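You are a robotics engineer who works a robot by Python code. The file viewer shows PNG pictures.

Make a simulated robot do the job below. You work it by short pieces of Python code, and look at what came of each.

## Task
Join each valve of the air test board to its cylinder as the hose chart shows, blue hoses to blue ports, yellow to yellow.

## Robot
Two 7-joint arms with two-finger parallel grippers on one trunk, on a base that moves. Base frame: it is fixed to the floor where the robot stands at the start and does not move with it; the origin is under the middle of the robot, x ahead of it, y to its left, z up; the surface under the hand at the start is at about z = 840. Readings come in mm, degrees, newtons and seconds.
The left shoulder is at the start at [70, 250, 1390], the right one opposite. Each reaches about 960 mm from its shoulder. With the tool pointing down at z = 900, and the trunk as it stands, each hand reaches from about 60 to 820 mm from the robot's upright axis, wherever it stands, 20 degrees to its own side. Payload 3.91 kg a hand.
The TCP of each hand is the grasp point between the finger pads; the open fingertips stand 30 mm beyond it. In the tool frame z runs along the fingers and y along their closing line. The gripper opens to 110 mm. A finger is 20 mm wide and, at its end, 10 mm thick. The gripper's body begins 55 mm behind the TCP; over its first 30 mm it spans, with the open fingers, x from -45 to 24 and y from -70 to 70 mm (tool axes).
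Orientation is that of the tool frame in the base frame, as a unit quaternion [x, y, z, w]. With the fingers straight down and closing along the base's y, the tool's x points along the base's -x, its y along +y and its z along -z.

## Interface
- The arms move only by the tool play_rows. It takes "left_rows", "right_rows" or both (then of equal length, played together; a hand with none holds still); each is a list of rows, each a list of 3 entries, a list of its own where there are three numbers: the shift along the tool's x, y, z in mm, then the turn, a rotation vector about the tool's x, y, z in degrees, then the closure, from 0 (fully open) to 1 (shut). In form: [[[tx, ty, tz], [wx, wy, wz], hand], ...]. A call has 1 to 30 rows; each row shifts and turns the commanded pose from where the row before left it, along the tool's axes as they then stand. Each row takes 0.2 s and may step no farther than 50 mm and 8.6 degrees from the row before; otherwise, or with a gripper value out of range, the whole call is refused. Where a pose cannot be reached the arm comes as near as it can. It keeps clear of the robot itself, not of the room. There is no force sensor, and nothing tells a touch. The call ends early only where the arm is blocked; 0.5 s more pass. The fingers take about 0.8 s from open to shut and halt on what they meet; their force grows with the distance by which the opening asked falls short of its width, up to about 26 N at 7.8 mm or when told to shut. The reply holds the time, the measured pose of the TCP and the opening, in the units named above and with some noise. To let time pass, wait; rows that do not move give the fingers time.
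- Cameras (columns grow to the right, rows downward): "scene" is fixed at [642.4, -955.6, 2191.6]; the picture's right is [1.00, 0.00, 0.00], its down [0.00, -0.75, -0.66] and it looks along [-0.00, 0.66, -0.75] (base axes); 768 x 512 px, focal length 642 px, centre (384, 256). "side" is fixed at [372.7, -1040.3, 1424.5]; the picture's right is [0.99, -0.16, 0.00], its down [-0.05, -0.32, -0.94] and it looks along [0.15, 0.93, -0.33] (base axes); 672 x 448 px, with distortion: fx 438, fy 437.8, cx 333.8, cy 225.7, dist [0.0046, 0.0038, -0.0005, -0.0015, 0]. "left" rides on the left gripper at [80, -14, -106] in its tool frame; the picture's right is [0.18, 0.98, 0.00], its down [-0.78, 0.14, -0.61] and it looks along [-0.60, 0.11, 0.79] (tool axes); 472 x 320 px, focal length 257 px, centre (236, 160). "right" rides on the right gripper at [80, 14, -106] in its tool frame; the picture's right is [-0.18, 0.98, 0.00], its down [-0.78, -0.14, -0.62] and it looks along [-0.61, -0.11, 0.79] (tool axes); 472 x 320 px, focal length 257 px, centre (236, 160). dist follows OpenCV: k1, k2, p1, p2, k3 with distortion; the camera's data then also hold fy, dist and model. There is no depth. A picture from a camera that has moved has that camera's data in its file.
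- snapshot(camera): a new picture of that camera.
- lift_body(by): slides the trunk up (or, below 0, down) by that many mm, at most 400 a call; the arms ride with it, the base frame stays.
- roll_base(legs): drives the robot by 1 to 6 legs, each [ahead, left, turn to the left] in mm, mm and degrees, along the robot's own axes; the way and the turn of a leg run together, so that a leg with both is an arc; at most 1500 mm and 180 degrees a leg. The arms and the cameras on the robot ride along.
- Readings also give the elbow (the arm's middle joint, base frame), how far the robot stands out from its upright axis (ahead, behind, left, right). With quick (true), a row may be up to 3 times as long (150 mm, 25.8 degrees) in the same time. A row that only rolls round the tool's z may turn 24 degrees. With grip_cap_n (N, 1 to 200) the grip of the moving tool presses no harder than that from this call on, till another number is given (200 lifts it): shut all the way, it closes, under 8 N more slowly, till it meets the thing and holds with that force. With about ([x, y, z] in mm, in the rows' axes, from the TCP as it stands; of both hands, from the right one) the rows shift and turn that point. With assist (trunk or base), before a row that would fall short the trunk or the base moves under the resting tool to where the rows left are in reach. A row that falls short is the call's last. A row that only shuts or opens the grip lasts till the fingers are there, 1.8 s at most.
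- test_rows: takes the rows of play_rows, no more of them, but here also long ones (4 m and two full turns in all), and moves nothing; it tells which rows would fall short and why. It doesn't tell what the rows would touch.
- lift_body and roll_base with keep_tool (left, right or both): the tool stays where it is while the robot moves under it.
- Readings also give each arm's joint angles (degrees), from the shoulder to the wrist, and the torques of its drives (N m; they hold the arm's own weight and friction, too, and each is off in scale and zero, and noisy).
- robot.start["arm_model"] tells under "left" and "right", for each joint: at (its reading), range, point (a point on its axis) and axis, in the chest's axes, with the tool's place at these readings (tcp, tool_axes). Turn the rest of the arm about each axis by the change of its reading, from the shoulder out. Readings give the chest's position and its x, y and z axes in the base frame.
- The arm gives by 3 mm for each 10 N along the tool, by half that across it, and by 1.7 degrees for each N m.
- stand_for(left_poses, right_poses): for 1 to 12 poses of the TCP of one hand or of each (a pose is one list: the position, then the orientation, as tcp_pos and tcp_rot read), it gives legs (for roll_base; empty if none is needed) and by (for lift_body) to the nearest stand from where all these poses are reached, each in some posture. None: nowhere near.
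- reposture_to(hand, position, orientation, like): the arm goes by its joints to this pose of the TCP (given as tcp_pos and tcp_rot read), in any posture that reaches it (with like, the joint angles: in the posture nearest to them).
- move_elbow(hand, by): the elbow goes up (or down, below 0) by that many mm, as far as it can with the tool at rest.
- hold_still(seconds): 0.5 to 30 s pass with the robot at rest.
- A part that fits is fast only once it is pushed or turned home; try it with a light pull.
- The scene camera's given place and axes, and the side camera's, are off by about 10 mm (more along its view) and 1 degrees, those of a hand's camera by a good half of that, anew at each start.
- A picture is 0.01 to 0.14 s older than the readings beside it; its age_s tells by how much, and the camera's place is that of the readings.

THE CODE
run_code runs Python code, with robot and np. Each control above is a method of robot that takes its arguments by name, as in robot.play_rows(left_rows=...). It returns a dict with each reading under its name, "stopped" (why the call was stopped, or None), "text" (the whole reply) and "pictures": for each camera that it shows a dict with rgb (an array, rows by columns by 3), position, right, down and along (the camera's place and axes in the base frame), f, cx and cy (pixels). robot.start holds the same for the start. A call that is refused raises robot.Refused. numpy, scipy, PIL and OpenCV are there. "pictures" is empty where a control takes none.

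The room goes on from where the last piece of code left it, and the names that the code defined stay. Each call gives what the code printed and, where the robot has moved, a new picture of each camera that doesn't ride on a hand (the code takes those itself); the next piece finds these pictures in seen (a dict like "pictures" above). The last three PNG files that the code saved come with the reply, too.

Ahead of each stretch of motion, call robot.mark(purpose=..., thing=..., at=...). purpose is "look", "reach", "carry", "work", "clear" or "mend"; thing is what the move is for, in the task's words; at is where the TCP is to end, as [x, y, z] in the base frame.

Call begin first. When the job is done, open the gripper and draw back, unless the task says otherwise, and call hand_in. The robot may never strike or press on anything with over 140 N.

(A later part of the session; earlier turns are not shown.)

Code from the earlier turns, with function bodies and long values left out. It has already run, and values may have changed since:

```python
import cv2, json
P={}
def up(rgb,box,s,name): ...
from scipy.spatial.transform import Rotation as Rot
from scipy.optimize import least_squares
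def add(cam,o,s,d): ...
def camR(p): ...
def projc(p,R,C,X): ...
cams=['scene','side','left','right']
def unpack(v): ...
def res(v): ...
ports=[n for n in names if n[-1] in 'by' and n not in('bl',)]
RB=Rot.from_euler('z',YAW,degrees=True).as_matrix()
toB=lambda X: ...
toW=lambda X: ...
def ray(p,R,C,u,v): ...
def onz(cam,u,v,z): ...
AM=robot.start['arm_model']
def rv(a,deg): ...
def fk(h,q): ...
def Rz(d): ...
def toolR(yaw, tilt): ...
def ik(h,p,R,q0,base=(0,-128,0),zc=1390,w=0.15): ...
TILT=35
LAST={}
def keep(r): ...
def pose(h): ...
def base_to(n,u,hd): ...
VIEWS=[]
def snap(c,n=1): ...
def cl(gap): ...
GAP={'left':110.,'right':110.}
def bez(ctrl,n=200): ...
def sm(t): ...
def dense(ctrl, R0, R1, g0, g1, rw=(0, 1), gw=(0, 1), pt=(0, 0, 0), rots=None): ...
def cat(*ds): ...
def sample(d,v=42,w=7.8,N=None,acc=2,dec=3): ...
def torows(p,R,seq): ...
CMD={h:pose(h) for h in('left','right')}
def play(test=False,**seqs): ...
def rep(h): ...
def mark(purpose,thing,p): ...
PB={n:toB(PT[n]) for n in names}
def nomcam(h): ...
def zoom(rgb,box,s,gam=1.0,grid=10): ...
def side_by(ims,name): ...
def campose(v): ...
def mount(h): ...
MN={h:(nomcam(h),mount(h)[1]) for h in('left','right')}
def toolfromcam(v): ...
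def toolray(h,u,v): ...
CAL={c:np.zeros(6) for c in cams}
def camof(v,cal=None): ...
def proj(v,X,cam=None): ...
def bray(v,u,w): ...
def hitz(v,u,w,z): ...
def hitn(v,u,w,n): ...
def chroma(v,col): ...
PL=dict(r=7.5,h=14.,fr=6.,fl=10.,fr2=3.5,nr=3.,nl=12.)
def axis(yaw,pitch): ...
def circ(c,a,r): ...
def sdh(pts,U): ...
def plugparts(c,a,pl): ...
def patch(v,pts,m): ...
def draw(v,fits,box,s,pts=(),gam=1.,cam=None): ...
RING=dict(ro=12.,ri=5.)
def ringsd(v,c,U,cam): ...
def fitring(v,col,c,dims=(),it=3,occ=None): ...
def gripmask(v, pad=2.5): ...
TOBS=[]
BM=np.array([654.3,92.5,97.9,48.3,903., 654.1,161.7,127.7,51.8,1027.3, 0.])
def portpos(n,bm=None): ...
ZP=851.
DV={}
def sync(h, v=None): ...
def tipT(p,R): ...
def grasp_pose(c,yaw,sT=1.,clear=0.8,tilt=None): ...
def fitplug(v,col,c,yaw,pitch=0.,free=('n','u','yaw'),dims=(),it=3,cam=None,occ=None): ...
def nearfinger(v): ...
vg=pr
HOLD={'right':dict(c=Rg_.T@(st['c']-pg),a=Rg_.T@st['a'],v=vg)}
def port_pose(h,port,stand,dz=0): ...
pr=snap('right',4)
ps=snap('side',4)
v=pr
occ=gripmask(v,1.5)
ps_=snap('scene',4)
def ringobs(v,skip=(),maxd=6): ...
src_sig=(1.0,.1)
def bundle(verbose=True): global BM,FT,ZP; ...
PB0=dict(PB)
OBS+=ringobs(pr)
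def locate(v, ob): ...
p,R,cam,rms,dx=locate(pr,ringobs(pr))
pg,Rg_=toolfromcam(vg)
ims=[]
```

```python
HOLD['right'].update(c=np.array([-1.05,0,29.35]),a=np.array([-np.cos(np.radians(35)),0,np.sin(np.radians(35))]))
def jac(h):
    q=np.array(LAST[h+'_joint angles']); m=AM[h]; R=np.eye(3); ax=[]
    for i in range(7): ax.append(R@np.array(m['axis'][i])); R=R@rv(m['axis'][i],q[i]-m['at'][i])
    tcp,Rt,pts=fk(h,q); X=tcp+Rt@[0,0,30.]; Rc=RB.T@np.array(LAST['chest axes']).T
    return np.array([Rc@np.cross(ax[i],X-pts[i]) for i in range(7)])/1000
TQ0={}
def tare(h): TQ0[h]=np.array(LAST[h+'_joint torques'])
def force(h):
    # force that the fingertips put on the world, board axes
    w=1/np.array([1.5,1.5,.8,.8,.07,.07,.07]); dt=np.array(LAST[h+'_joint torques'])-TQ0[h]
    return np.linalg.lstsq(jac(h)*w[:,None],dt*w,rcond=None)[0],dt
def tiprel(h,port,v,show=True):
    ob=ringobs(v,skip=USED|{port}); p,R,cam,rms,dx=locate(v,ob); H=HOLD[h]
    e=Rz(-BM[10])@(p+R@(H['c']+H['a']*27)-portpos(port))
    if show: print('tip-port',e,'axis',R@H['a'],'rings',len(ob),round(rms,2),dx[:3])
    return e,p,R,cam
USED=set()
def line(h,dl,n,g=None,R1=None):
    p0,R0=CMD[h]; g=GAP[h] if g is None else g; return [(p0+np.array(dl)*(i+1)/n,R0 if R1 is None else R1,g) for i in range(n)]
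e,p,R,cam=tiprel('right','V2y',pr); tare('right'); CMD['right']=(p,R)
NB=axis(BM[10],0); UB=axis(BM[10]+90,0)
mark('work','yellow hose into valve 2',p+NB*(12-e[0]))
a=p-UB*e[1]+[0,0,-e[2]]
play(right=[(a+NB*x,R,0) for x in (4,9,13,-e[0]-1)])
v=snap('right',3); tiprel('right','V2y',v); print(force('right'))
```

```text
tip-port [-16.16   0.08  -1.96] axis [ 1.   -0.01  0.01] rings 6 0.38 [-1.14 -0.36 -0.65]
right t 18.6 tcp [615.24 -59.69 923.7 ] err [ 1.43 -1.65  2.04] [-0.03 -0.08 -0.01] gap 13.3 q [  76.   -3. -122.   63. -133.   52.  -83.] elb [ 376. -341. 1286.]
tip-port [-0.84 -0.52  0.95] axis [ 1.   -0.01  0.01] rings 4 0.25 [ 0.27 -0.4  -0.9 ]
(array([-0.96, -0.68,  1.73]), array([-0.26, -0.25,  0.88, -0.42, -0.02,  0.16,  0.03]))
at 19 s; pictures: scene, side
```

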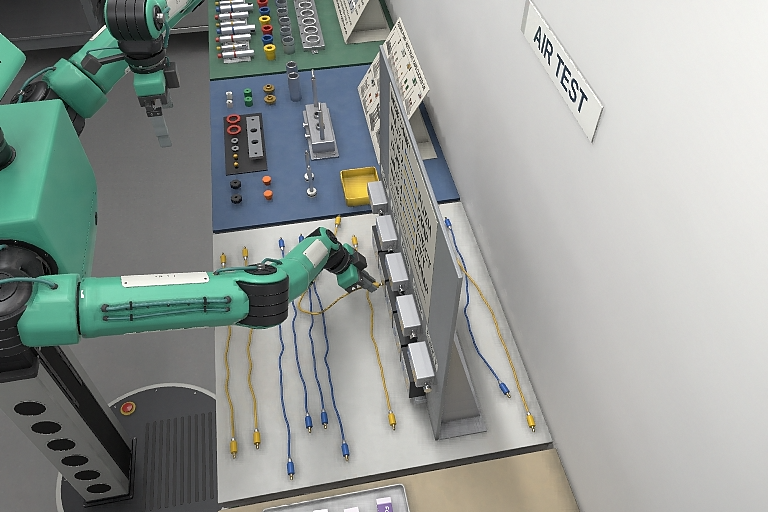

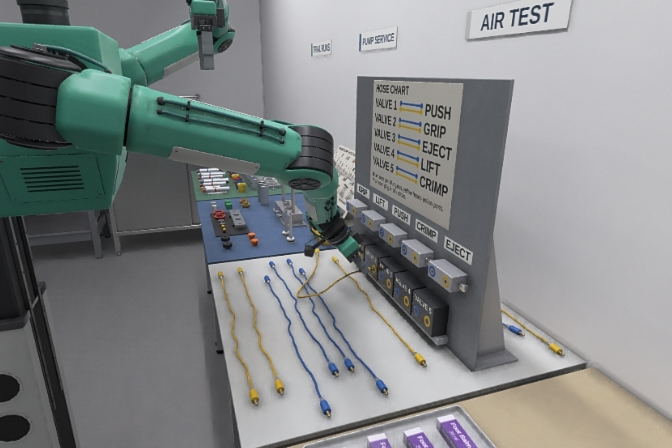

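```python
tare('right')
p0,R0=CMD['right']; a=p0+np.array([0,.5,-.8])
play(right=[(a+NB*x,R0,0) for x in (1.5,4,7)])
v=snap('right',3); tiprel('right','V2y',v); print(force('right'))
zoom(v['rgb'],(170,70,300,200),7).save('a.png')
```

```text
right t 19.9 tcp [619.59 -58.78 922.  ] err [-1.23 -1.2   1.14] [0.09 0.38 0.13] gap 13.3 q [  76.   -3. -121.   62. -132.   51.  -85.] elb [ 374. -343. 1283.]
tip-port [ 3.22 -0.14 -0.28] axis [ 1.   -0.01 -0.  ] rings 5 0.24 [ 0.23 -0.89 -0.42]
(array([ 5.17, -1.31, -0.44]), array([ 4.88,  2.17, -0.84, -3.17, -0.63,  0.35, -0.07]))
at 20 s; pictures: scene, side, a.png
```

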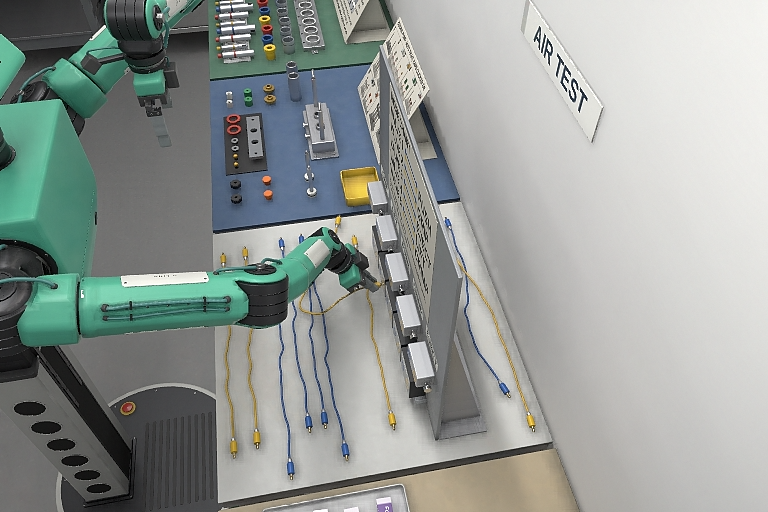

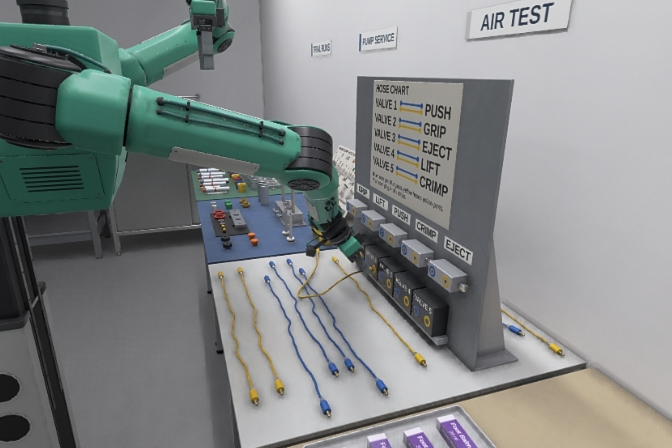

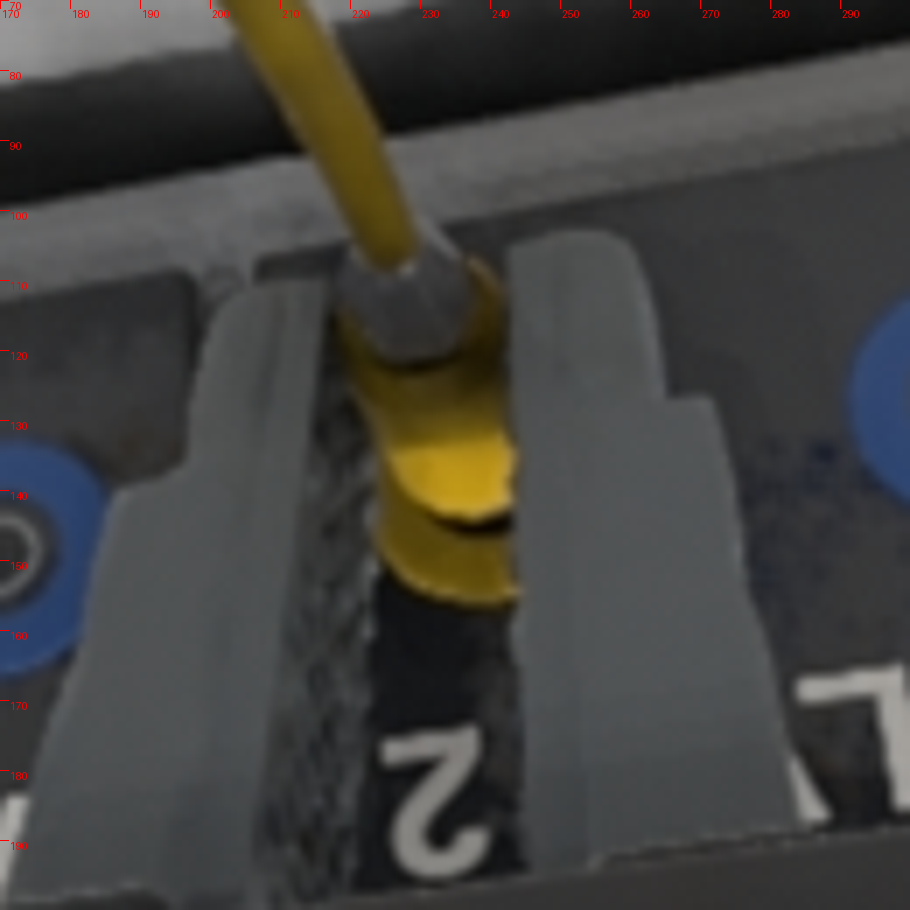

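```python
play(right=line('right',NB*7,3))
v=snap('right',3); tiprel('right','V2y',v); print(force('right'))
zoom(v['rgb'],(170,70,300,200),7).save('a.png')
```

```text
right t 20.9 tcp [624.41 -58.57 922.1 ] err [-3.4  -0.94  1.24] [-0.04  0.5   0.21] gap 13.3 q [  76.   -4. -121.   60. -131.   51.  -86.] elb [ 373. -338. 1282.]
tip-port [ 7.14 -0.01 -0.25] axis [ 1.   -0.   -0.01] rings 5 0.21 [-0.14 -1.15 -1.49]
(array([ 8.3 ,  0.13, -1.21]), array([ 7.99,  2.24, -0.32, -5.05, -0.97,  0.03,  0.05]))
at 21 s; pictures: scene, side, a.png
```

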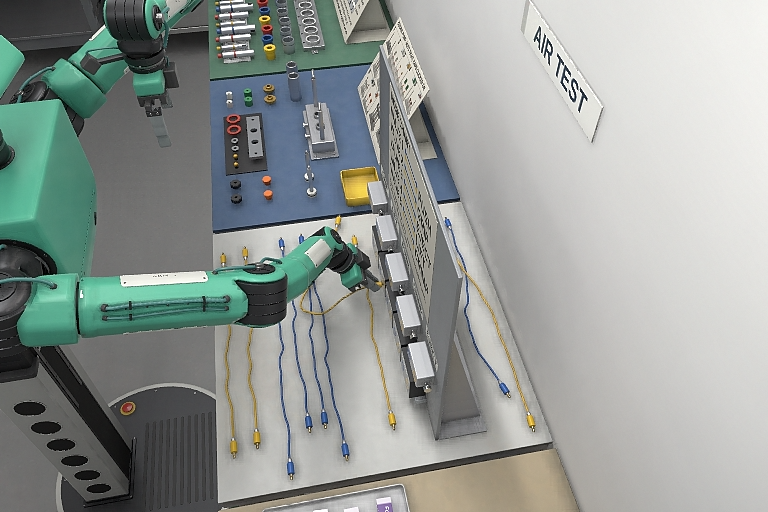

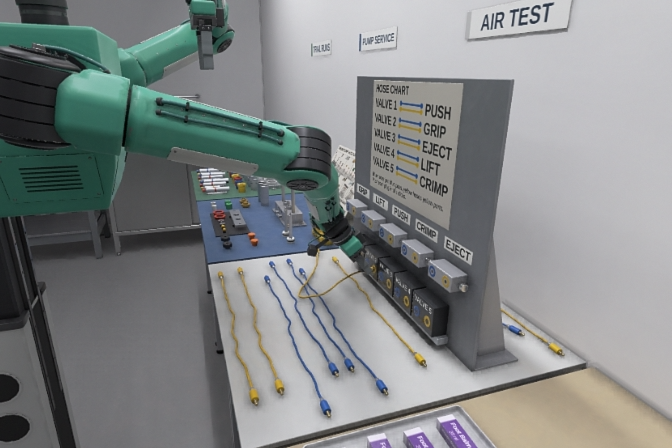

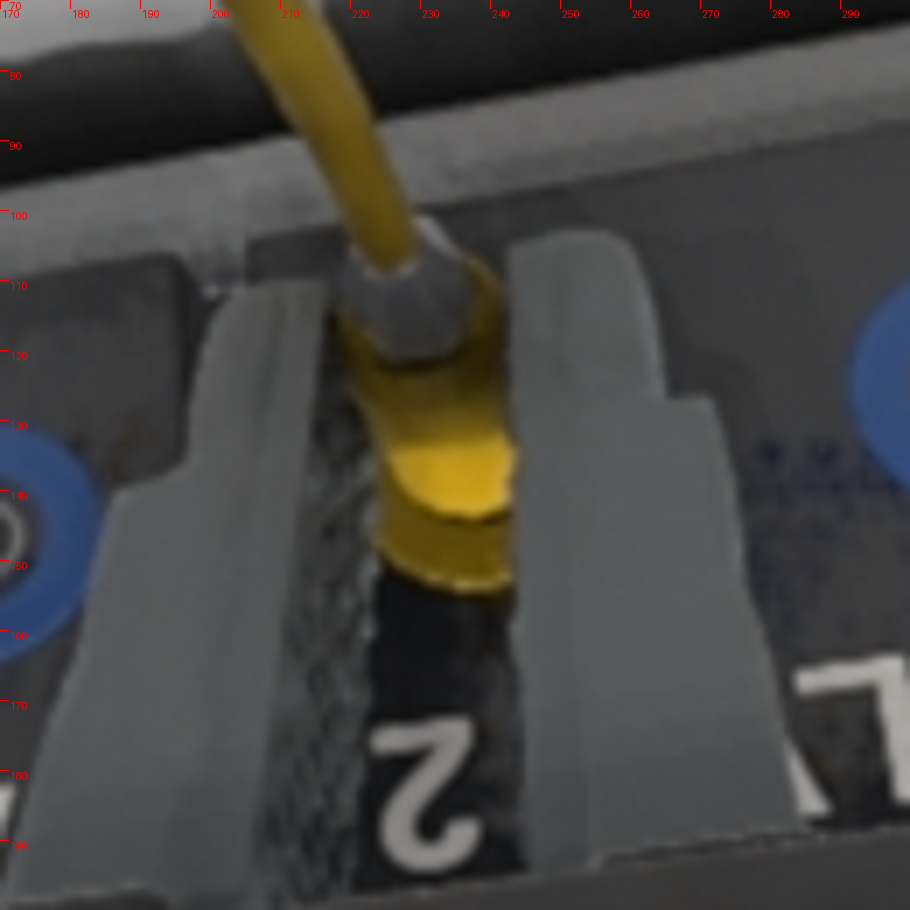

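```python
play(right=line('right',NB*10,4))
v=snap('right',3); tiprel('right','V2y',v); print(force('right'))
zoom(v['rgb'],(170,70,300,200),7).save('a.png')
ps_=snap('scene',4); zoom(ps_['rgb'],(358,270,398,300),24,.7).save('b.png')
```

```text
right t 21.8 tcp [629.17 -58.14 922.  ] err [-8.64 -0.46  1.14] [-0.25  1.03  0.24] gap 13.2 q [  76.   -4. -121.   58. -129.   50.  -88.] elb [ 371. -336. 1281.]
tip-port [12.07  0.33 -0.24] axis [ 1.   -0.01 -0.01] rings 5 0.23 [ 0.31  0.27 -1.21]
(array([18.52,  3.48, -4.15]), array([14.12,  3.26, -0.17, -8.98, -2.08, -0.76, -0.04]))
at 22 s; pictures: scene, side, a.png, b.png
```

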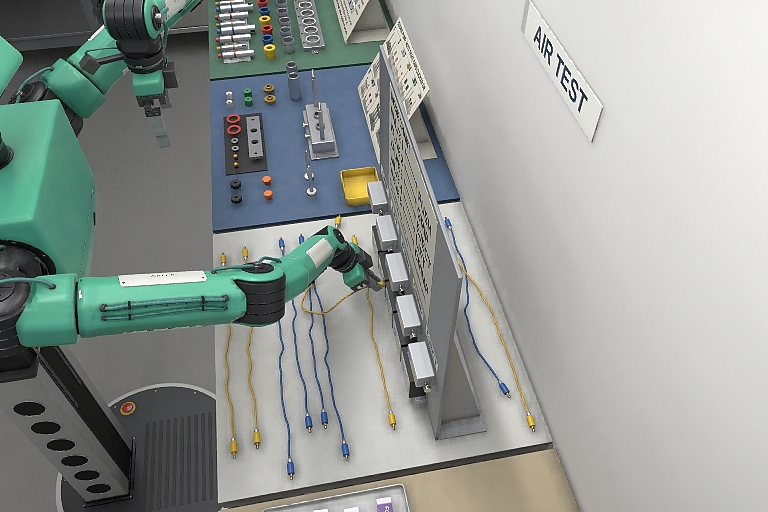

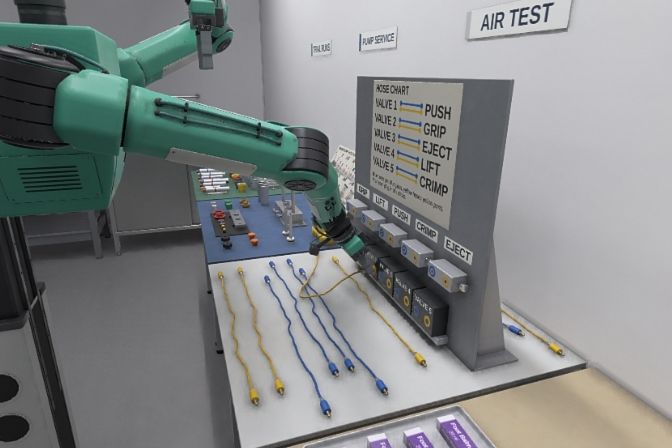

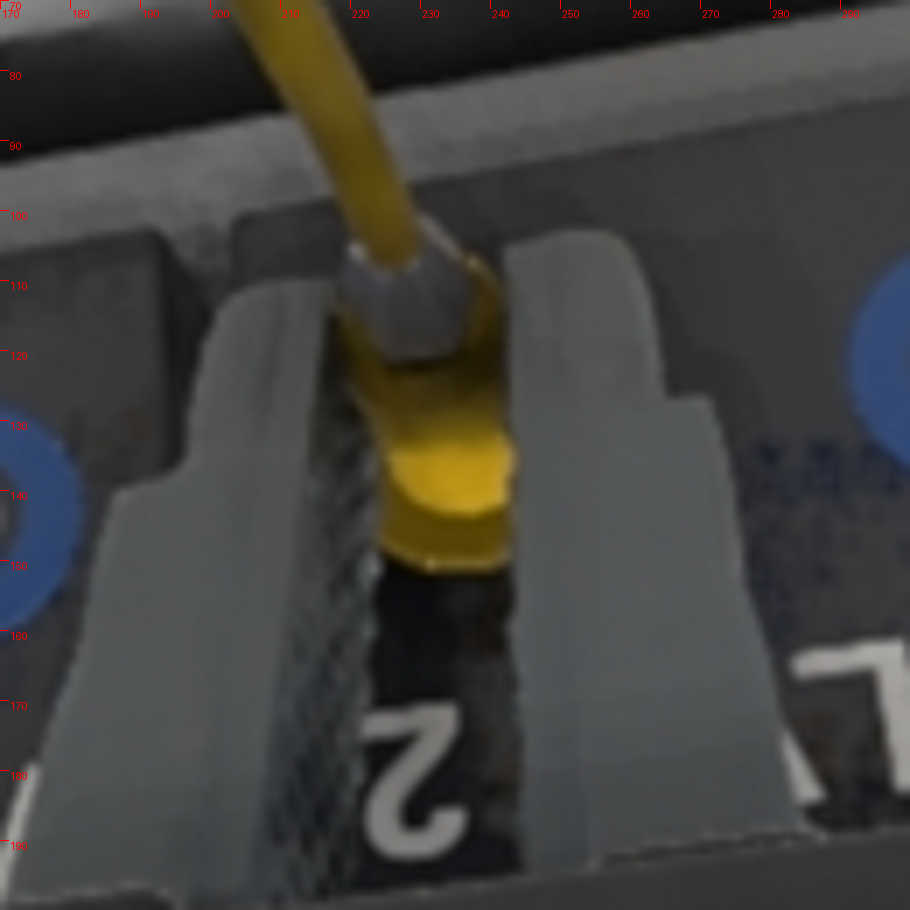

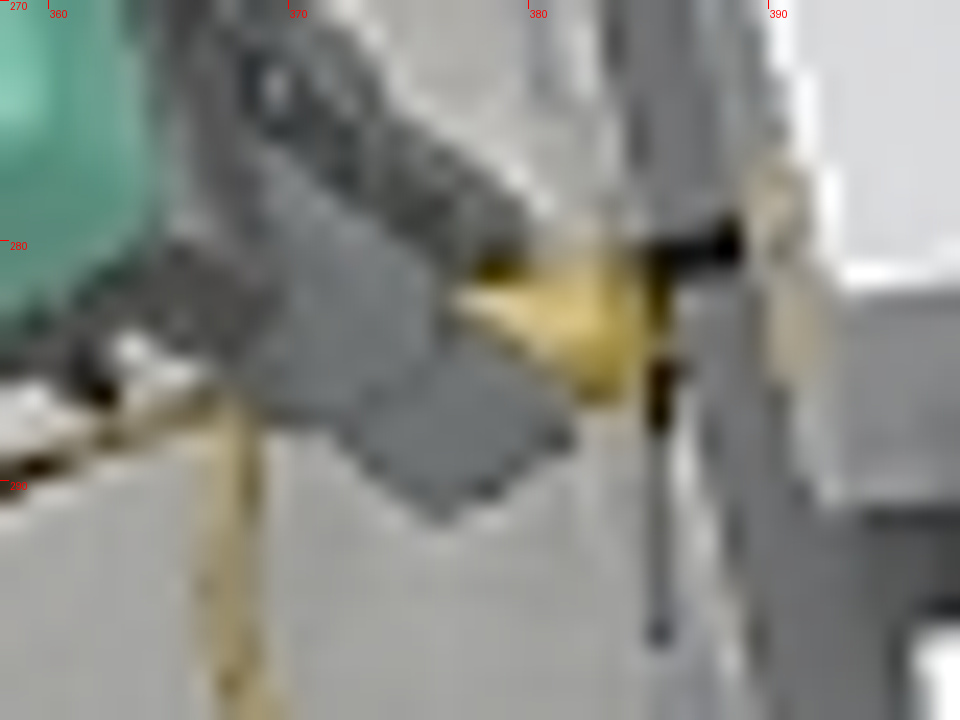

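```python
play(right=line('right',NB*4,2))
v=snap('right',3); e1,p1_,R1_,_=tiprel('right','V2y',v); print(force('right'))
i1=zoom(v['rgb'],(200,90,270,170),9)
play(right=line('right',-NB*21,4))
v=snap('right',3); e2,*_=tiprel('right','V2y',v); print(force('right'))
side_by([i1,zoom(v['rgb'],(200,90,270,170),9)],'a.png')
```

```text
right t 22.4 tcp [629.37 -58.17 922.3 ] err [-12.45  -0.47   1.44] [-0.28  1.4   0.1 ] gap 13.2 q [  76.   -4. -121.   57. -128.   50.  -90.] elb [ 374. -332. 1281.]
tip-port [12.18  0.37 -0.29] axis [ 1.   -0.01 -0.02] rings 5 0.25 [-0.39 -1.54 -0.95]
(array([24.69,  5.46, -4.82]), array([ 18.5 ,   5.32,   0.88, -11.72,  -2.84,  -1.25,  -0.01]))
right t 23.7 tcp [626.86 -58.52 921.4 ] err [ 6.05 -0.93  0.54] [-0.04 -0.59  0.6 ] gap 13.2 q [  76.   -3. -122.   61. -133.   51.  -84.] elb [ 374. -340. 1282.]
tip-port [10.04  0.27  0.37] axis [ 1.   -0.    0.01] rings 5 0.19 [ 0.26 -0.64 -0.1 ]
(array([-6.  , -3.7 , -0.72]), array([-4.59,  0.52, -2.58,  2.84,  0.91,  0.71,  0.01]))
at 24 s; pictures: scene, side, a.png
```

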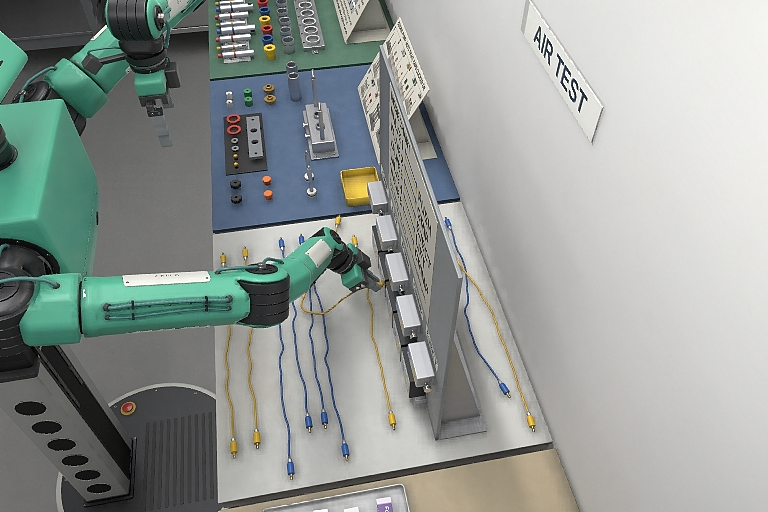

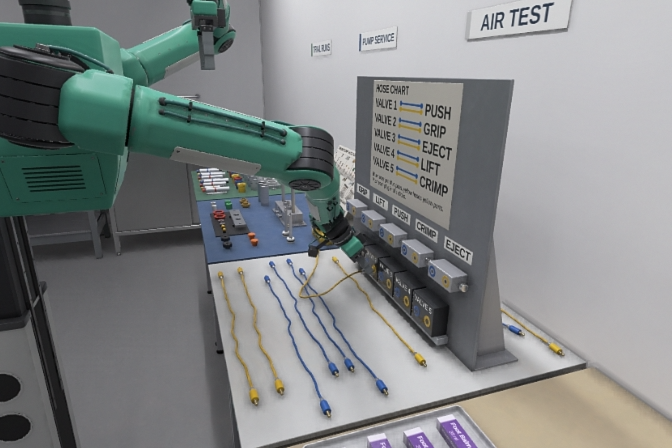

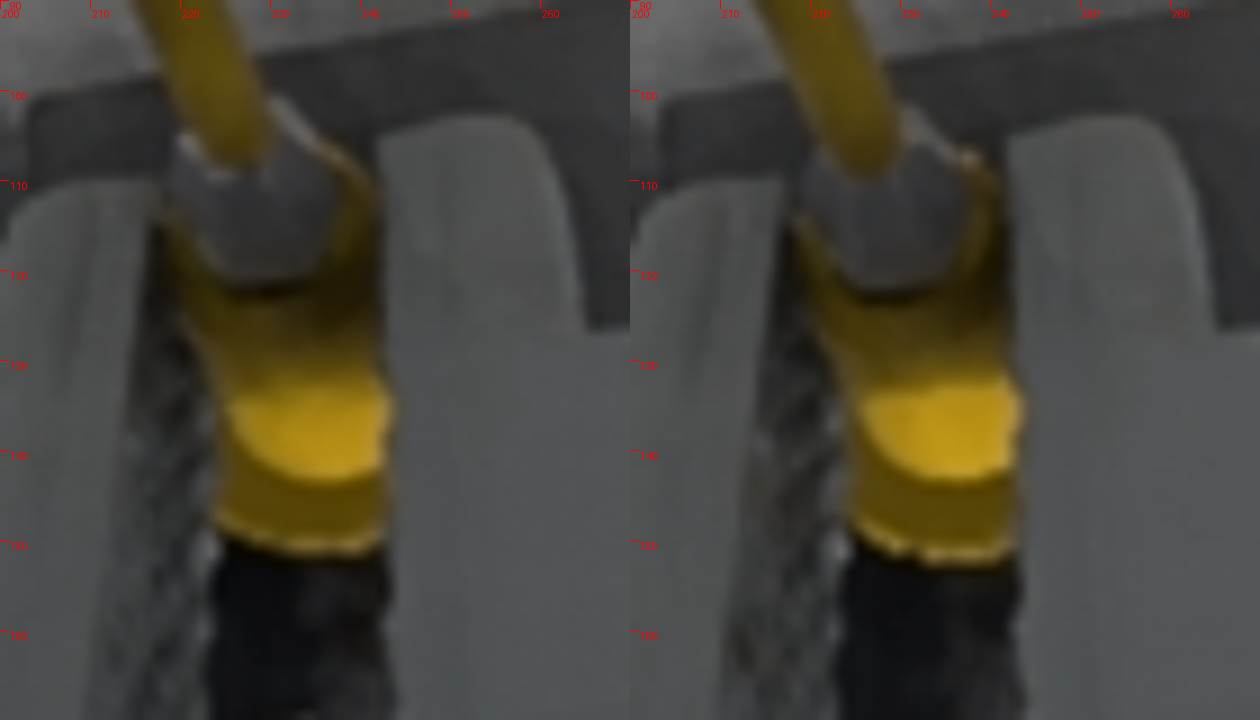

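```python
play(right=line('right',-NB*3,2))
v=snap('right',3); e2,*_=tiprel('right','V2y',v); print(force('right'))
```

```text
right t 24.5 tcp [618.65 -58.91 921.7 ] err [ 0.83 -1.34  0.84] [ 0.03 -0.23  0.5 ] gap 13.2 q [  76.   -3. -122.   62. -133.   51.  -84.] elb [ 375. -341. 1282.]
tip-port [1.87 0.19 0.33] axis [ 1.   -0.    0.01] rings 5 0.26 [-0.48 -0.93 -1.3 ]
(array([ 1.32, -2.76, -4.39]), array([-1.94,  2.19, -1.79, -1.53,  0.32,  0.57,  0.01]))
at 24 s; pictures: scene, side
```

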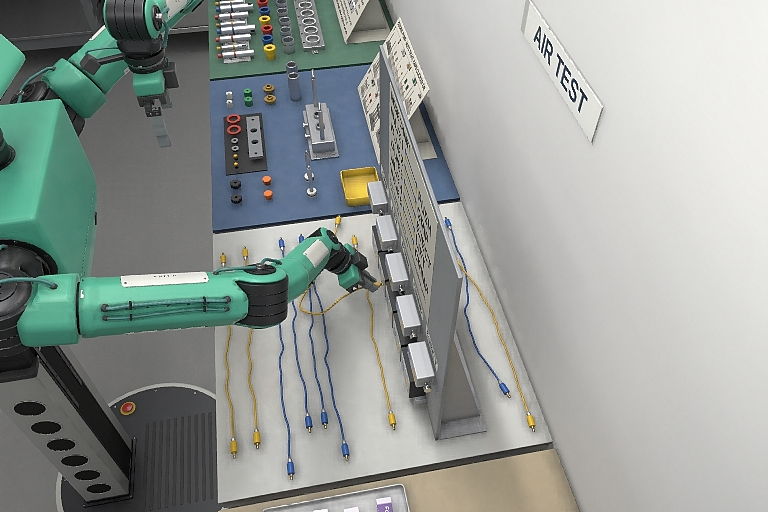

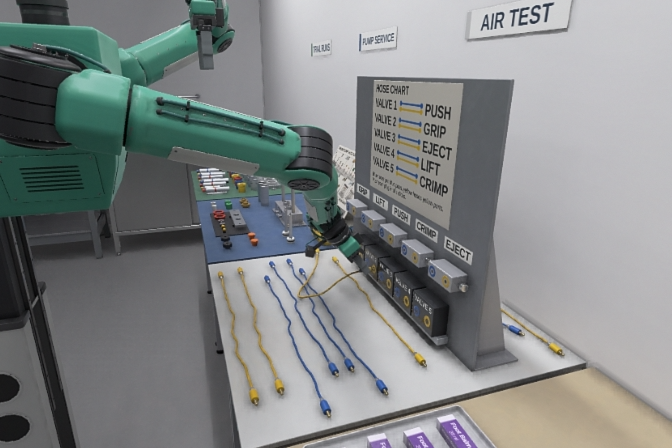

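```python
mark('mend','yellow hose into valve 2',CMD['right'][0]+NB*9)
play(right=line('right',NB*18.5,5))
v=snap('right',3); e1,*_=tiprel('right','V2y',v); print(force('right'))
mark('work','yellow hose into valve 2',CMD['right'][0]-NB*11)
play(right=line('right',-NB*11.5,3))
v=snap('right',3); e2,*_=tiprel('right','V2y',v); print(force('right'))
ps_=snap('scene',4); ps=snap('side',4); zoom(ps_['rgb'],(250,190,420,490),4).save('a.png')
```

```text
right t 25.8 tcp [628.67 -57.53 922.  ] err [-7.64  0.13  1.14] [-0.16  0.77  0.28] gap 13.2 q [  76.   -4. -121.   58. -130.   50.  -88.] elb [ 372. -333. 1282.]
tip-port [12.17  0.35 -0.15] axis [ 1.   -0.01 -0.01] rings 5 0.2 [-0.8  -0.45 -0.61]
(array([15.11,  1.58, -4.55]), array([ 9.97,  4.51, -0.19, -7.61, -1.57, -0.32, -0.08]))
right t 26.5 tcp [628.16 -57.54 921.5 ] err [3.35 0.07 0.64] [-0.08 -0.33  0.46] gap 13.2 q [  76.   -4. -121.   60. -132.   50.  -86.] elb [ 375. -336. 1281.]
tip-port [12.06  0.3   0.14] axis [ 1.   -0.    0.01] rings 5 0.17 [-0.38 -0.12 -1.27]
(array([-3.88, -2.35, -1.  ]), array([-2.89,  0.22, -1.49,  1.37,  0.65,  0.46,  0.03]))
at 27 s; pictures: scene, side, a.png
```

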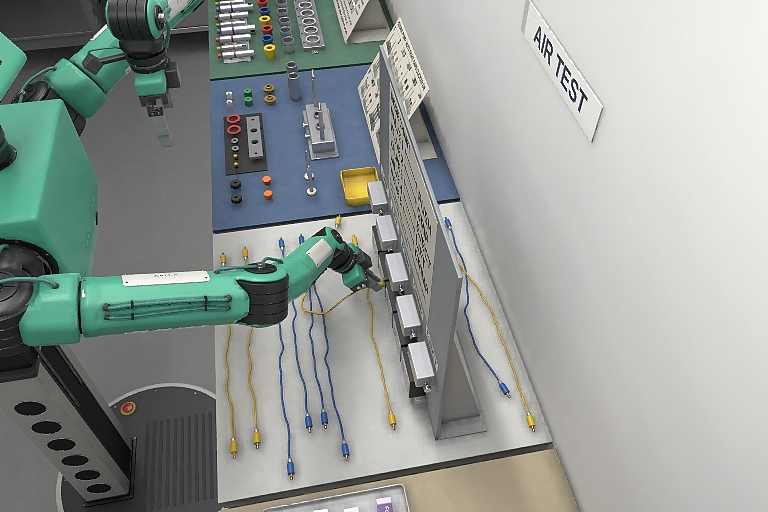

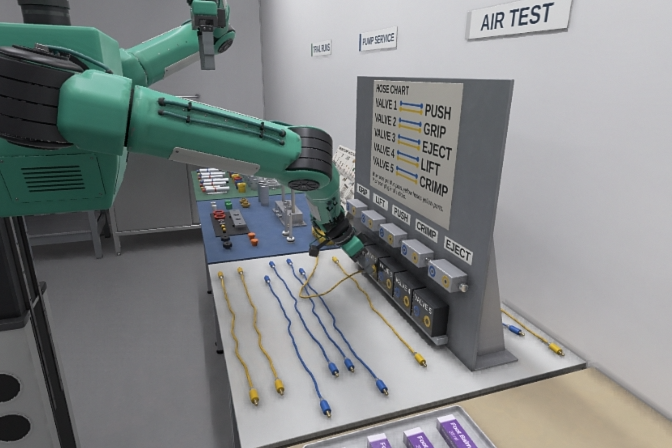

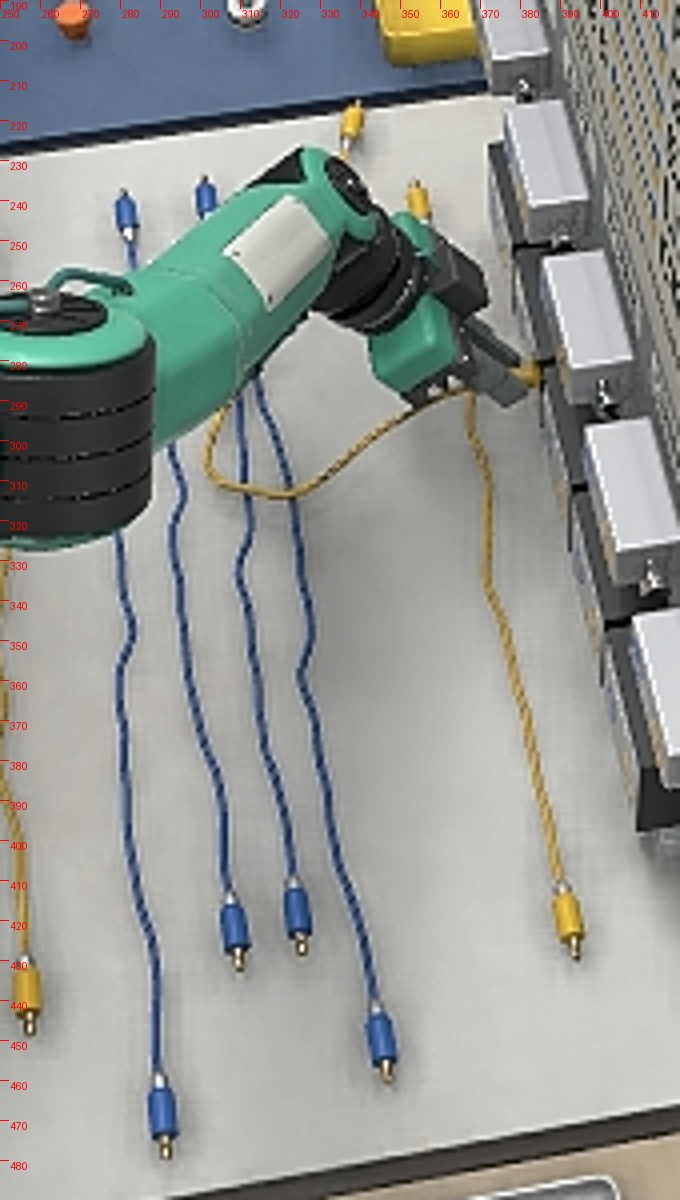

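```python
USED.add('V2y')
def tcam(h):
    t,Rm=MN[h]; return Rm@Rot.from_rotvec(np.radians(CAL[h][3:])).as_matrix(), t+Rm@CAL[h][:3]
Rt_,Ct_=tcam('right')
for uv in [(46,221.5),(413.5,174),(3,280),(464,232)]:
    d=ray(P['right'],Rt_,Ct_,*uv); print(uv,Ct_+d*(24-Ct_[0])/d[0])
print('Y3L',hitz(ps_,338,220,ZP))
def hover_pose(c,yaw,tilt=None):
    tg,Rg=grasp_pose(c,yaw,tilt=tilt); return tg+[0,0,45]-axis(yaw,0)*8,Rg,tg
def leave_to(h,hov,Rg,gap=32,mid=None,up=90,rw=(.12,.9),v=42,test=False):
    # let go, draw back along the fingers and sweep on
    p0,R0=CMD[h]; back=-R0[:,2]
    ctrl=[p0,p0+back*up]+([np.array(m,float) for m in mid] if mid is not None else [])+[hov+[0,0,70],hov]
    sq=sample(dense(ctrl,R0,Rg,28,gap,rw=rw,gw=(.3,.8)),v=v)
    if test: play(test=True,**{h:sq})
    return [(p0,R0,28)]+sq
hov,Rg,tg=hover_pose(PB['B4R'],-90)
sq=leave_to('right',hov,Rg,mid=[[500,-250,1010]],test=True)
mark('clear','yellow hose at valve 2',CMD['right'][0]-CMD['right'][1][:,2]*30); play(right=sq[:1])
mark('reach','blue hose for valve 4',tg); play(right=sq[1:])
def look_plug(h,col,c,yaw,box=None,name='a.png',search=12):
    v=snap(h,3); best=None
    # nearest blob of that colour thick enough to be a plug
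    ch=chroma(v,col); m=(ch>(45 if col=='Y' else 28)).astype(np.uint8); dt=cv2.distanceTransform(m,cv2.DIST_L2,3)
    q=proj(v,c)[0]; R,C=camof(v); rp=v['f']*PL['r']/np.linalg.norm(np.array(c)-C)
    nl,lab,stats,cen=cv2.connectedComponentsWithStats((dt>rp*.6).astype(np.uint8))
    if nl>1:
        k=1+np.argmin(np.linalg.norm(cen[1:]+.5-q,axis=1)); c1=hitz(v,*(cen[k]+.5),ZP+2)-axis(yaw,0)*2; c1[2]=ZP
        if np.linalg.norm(c1-c)<search+8: c=c1
    st=fitplug(v,col,np.r_[c[:2],ZP],yaw,it=4,occ=gripmask(v,1)); print('plug',st['c'],round(st['yaw'],1),round(st['rms'],2))
    draw(v,[st],box or (60,0,412,200),4).save(name); return v,st
vh,st=look_plug('right','B',PB['B4R'],-90); tare('right')
ps_=snap('scene',3); zoom(ps_['rgb'],(250,190,420,490),4).save('b.png')
```

```text
(46, 221.5) [ 24.   -51.56 -55.83]
(413.5, 174) [ 24.    52.4  -56.04]
(3, 280) [ 24.   -51.62 -73.75]
(464, 232) [ 24.    52.84 -73.67]
Y3L [583.1  240.87 847.55]
17 rows: every row is in reach
right t 27.4 tcp [625.33 -58.53 922.5 ] err [ 0.52 -0.93  1.64] [-0.19 -0.32  0.42] gap 28.4 q [  76.   -4. -122.   60. -132.   51.  -85.] elb [ 375. -336. 1281.]
right t 31.8 tcp [ 498.3  -432.93  918.4 ] err [ 2.47 -0.8   1.59] [-0.01 -0.2   0.33] gap 31.6 q [  75.   32. -116.   85. -119.   87.  -24.] elb [ 322. -575. 1288.]
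plug [ 494.69 -457.22  847.55] -90.1 0.1
at 32 s; pictures: scene, side, a.png, b.png
```

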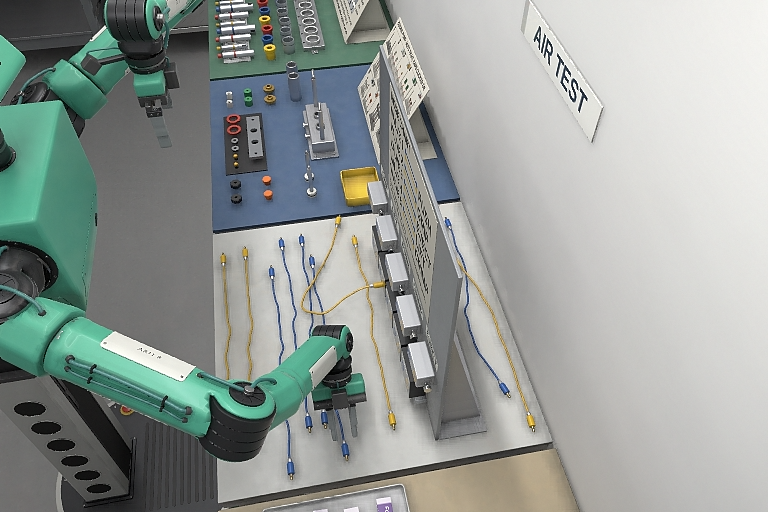

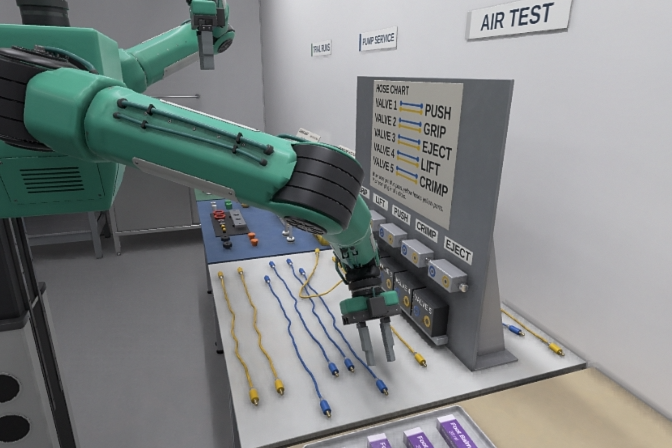

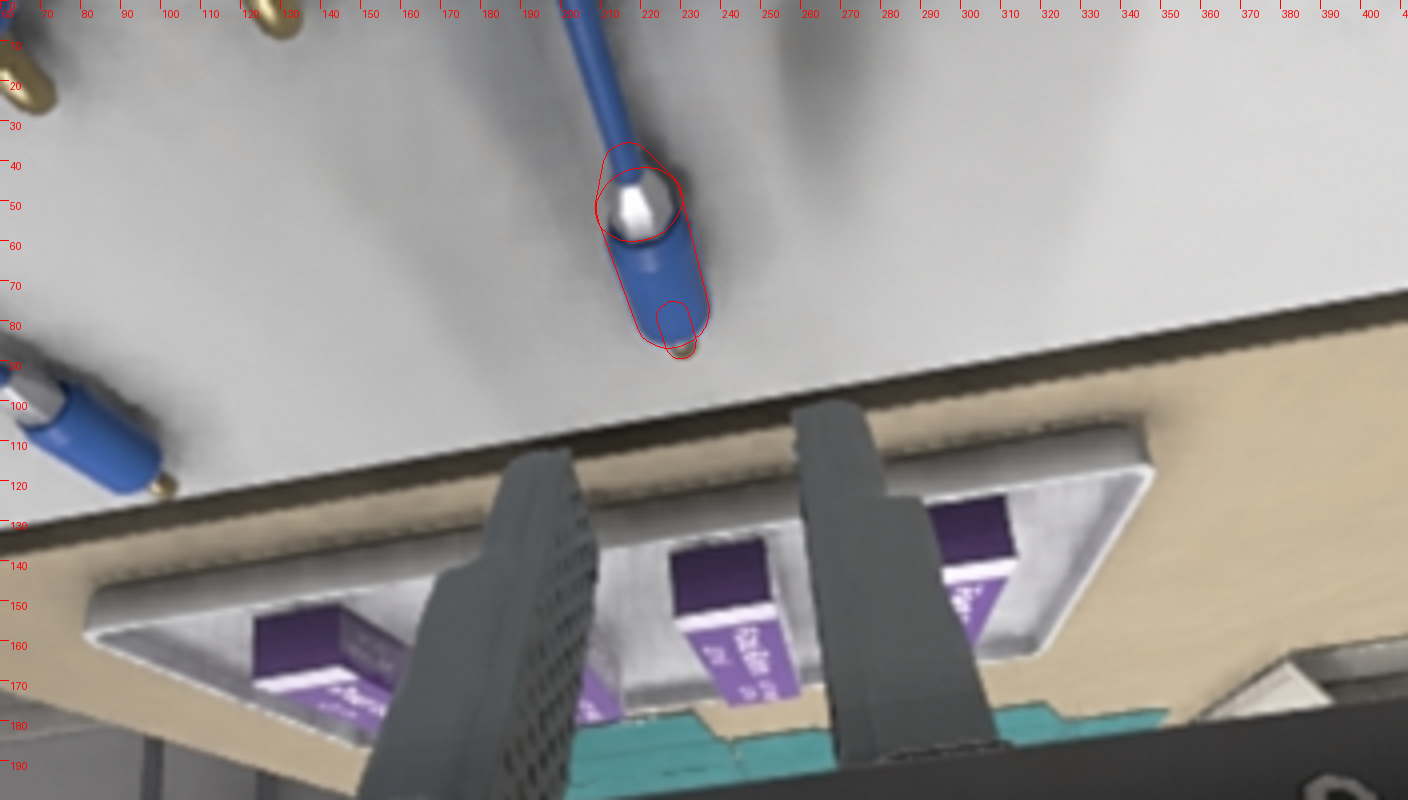

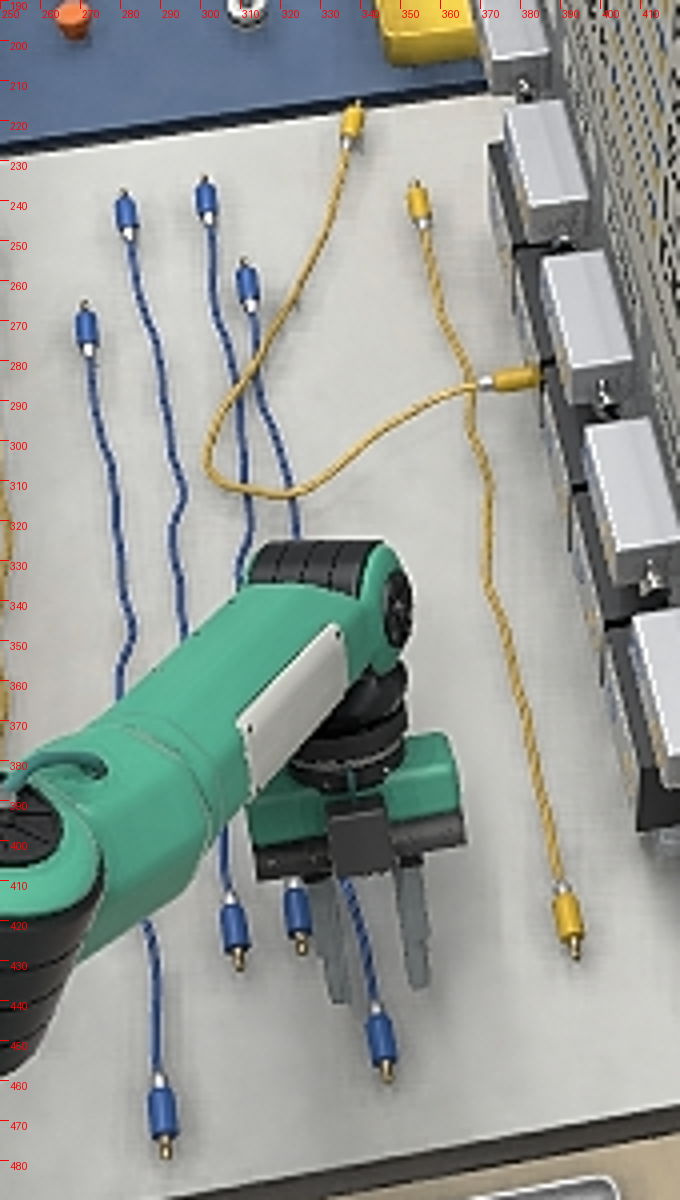

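```python
def grab(h,col,vh,st,yaw=None,clear=-1.3,gap=28,tilt=None,sT=.5,name='a.png',off=0):
    tilt=tilt or TILT; yaw=st['yaw'] if yaw is None else yaw
    sync(h,vh); pc,_=toolfromcam(vh); p0,R0=CMD[h]
    c=st['c']+np.r_[(p0-pc)[:2],0]+axis(yaw+90,0)*off
    tg,Rg=grasp_pose(c,yaw,sT=sT,clear=clear,tilt=tilt); tare(h)
    sq=sample(dense([p0,np.r_[tg[:2],p0[2]-12],tg+[0,0,15],tg],R0,Rg,GAP[h],gap,rw=(0,.5)),v=22,acc=1,dec=3)
    play(**{h:sq+[(tg,Rg,gap),(tg,Rg,0)]})
    F,dt=force(h); v=snap(h,3); p,R=toolfromcam(v)
    zc=((p+R@[10,0,30])[2]+(pose(h)[0]+pose(h)[1]@[10,0,30])[2])/2-(ZP-7)
    print('force',F,dt,'corner over table',round(zc,2))
    return inhand(h,col,v,0 if F[2]<-1.5 else max(zc,0),name,tilt)
def inhand(h,col,v,clr,name='a.png',tilt=None):
    p,R=toolfromcam(v); z=(p+R@[10,0,30])[2]+6.87-clr; f=R[:,2].copy(); yaw=np.degrees(np.arctan2(f[1],f[0]))
    c=p+R@[-1,0,29.3]; c[2]=z
    st=fitplug(v,col,c,yaw,occ=nearfinger(v),it=4); c=R.T@(st['c']-p); a=R.T@axis(yaw,0)
    print('in hand',c,'yaw off',round(st['yaw']-yaw,1),'rms',round(st['rms'],2)); a[1]=0; c[1]=0
    HOLD[h]=dict(c=c,a=a,v=v,col=col); draw(v,[st],(180,70,290,180),8).save(name); return v
vg=grab('right','B',vh,st)
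```

```text
right t 33.5 tcp [ 496.1  -440.35  870.3 ] err [0.74 0.53 0.59] [ 0.05  0.13 -0.15] gap 13.2 q [  71.   30. -117.   79. -121.   83.  -25.] elb [ 320. -565. 1259.]
force [ 0.41 -0.95 -0.97] [ 0.5   1.57 -0.51 -0.09 -0.1   0.    0.01] corner over table -0.99
in hand [-0.72 -0.15 29.11] yaw off -0.2 rms 0.11
at 34 s; pictures: scene, side, a.png
```

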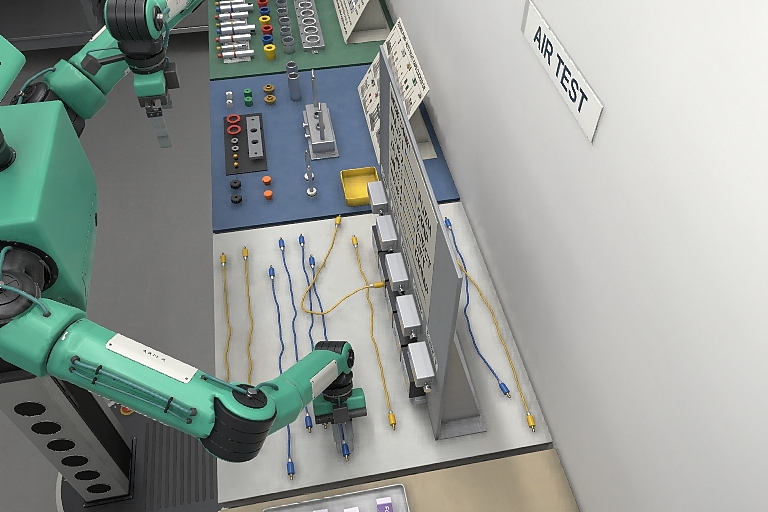

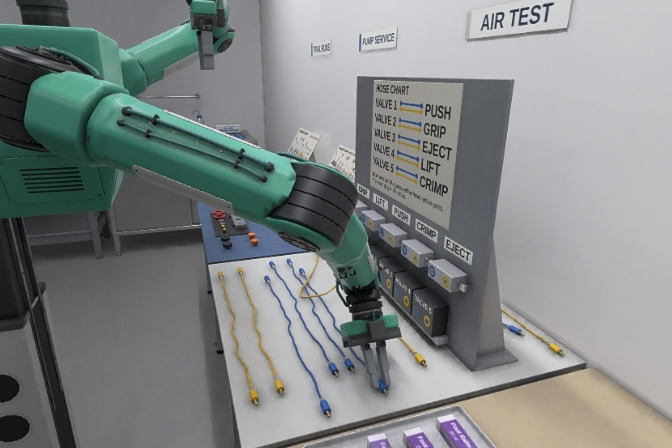

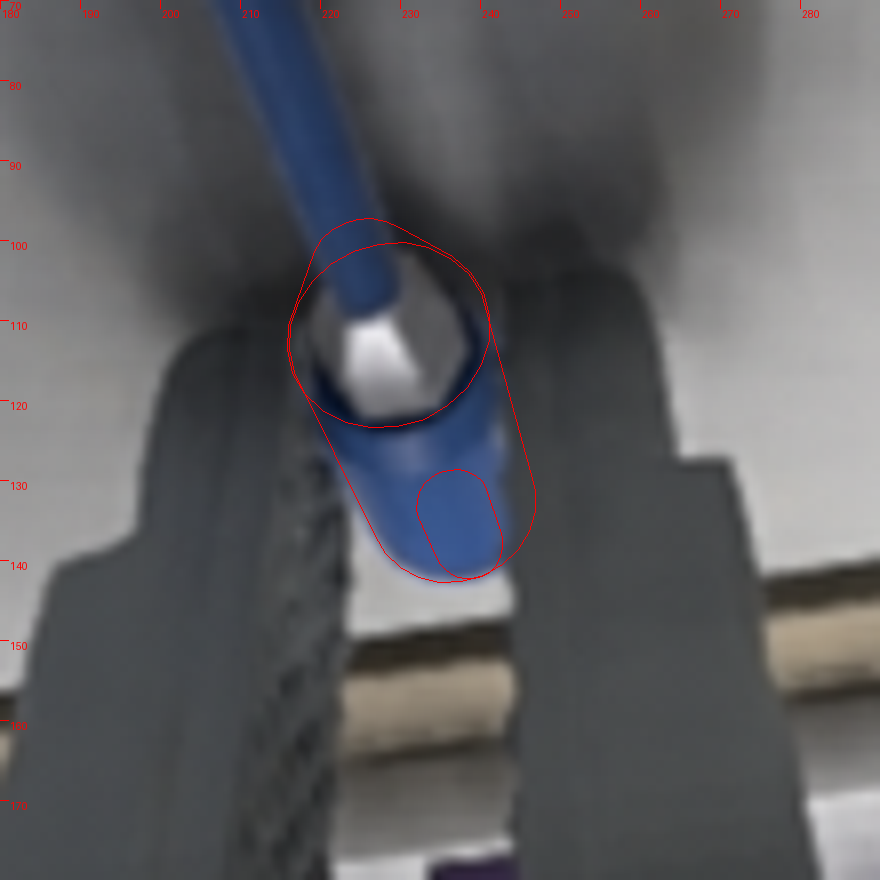

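```python
def carry(h,port,mids,thing,stand=12,up=100,rw=(.08,.8),v=36,test=True):
    tp,Rp=port_pose(h,port,stand); p0,R0=CMD[h]
    sq=sample(dense([p0,p0+[0,0,up]]+[np.array(m,float) for m in mids]+[tp+[-55,0,8],tp],R0,Rp,0,0,rw=rw),v=v)
    if test:
        t=play(test=True,**{h:sq})
        if 'every row' not in t['text']: raise RuntimeError('reach')
    mark('carry',thing,tp); play(**{h:sq}); return aim(h,port)
def aim(h,port,name='a.png'):
    v=snap(h,3); e,p,R,cam=tiprel(h,port,v); H=HOLD[h]; mod=dict(PL,c=p+R@H['c'],a=R@H['a'])
    i1=draw(v,[mod],(60,20,412,200),3,pts=[circ(portpos(n),np.array([1.,0,0]),12.6) for n in ports if (portpos(n)-cam[1])@cam[0][:,2]>60],cam=cam,gam=.8)
    side_by([i1,draw(v,[mod],(205,90,270,160),8,cam=cam,gam=.7)],name)
    AIM[h]=(e,p,R,v); return v
AIM={}
def feed(h,port,thing,depth=6.5):
    e,p,R,v=AIM[h]; tare(h); CMD[h]=(p,R); H=HOLD[h]
    tp,Rp=port_pose(h,port,0); mark('work',thing,tp+NB*12)
    xs=[e[0]*.6,e[0]*.25,1.5,depth]
    play(**{h:[(tp+NB*x,Rp,0) for x in xs]})
    v=snap(h,3); e,*_=tiprel(h,port,v); F,_=force(h); print('force',F)
    return e,F
def press(h,port,d0=6.5,top=21.5,back=10.4,trim=(0,0,0)):
    p0,R0=CMD[h]; a=p0-NB*d0+np.array(trim,float)
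    play(**{h:[(a+NB*x,R0,0) for x in (d0+(top-d0)*.35,d0+(top-d0)*.7,top,top,(top+back)/2,back)]})
    v=snap(h,3); e,p,R,cam=tiprel(h,port,v); F,_=force(h); print('force',F); H=HOLD[h]
    draw(v,[dict(PL,c=p+R@H['c'],a=R@H['a'])],(195,85,280,170),8,cam=cam,gam=.7).save('c.png')
    return e,F
va=carry('right','V4b',[[470,-340,990],[500,-206,980]],'blue hose to valve 4')
```

```text
17 rows: every row is in reach
right t 37.5 tcp [ 602.64 -208.22  920.8 ] err [ 0.07 -2.02 -1.15] [-0.21  0.13 -0.04] gap 13.1 q [  82.   15. -128.   81. -140.   48.  -78.] elb [ 372. -466. 1319.]
tip-port [-13.39  -1.42  -1.32] axis [ 1.   -0.01 -0.01] rings 4 0.37 [-0.73  0.35 -0.03]
at 38 s; pictures: scene, side, a.png
```

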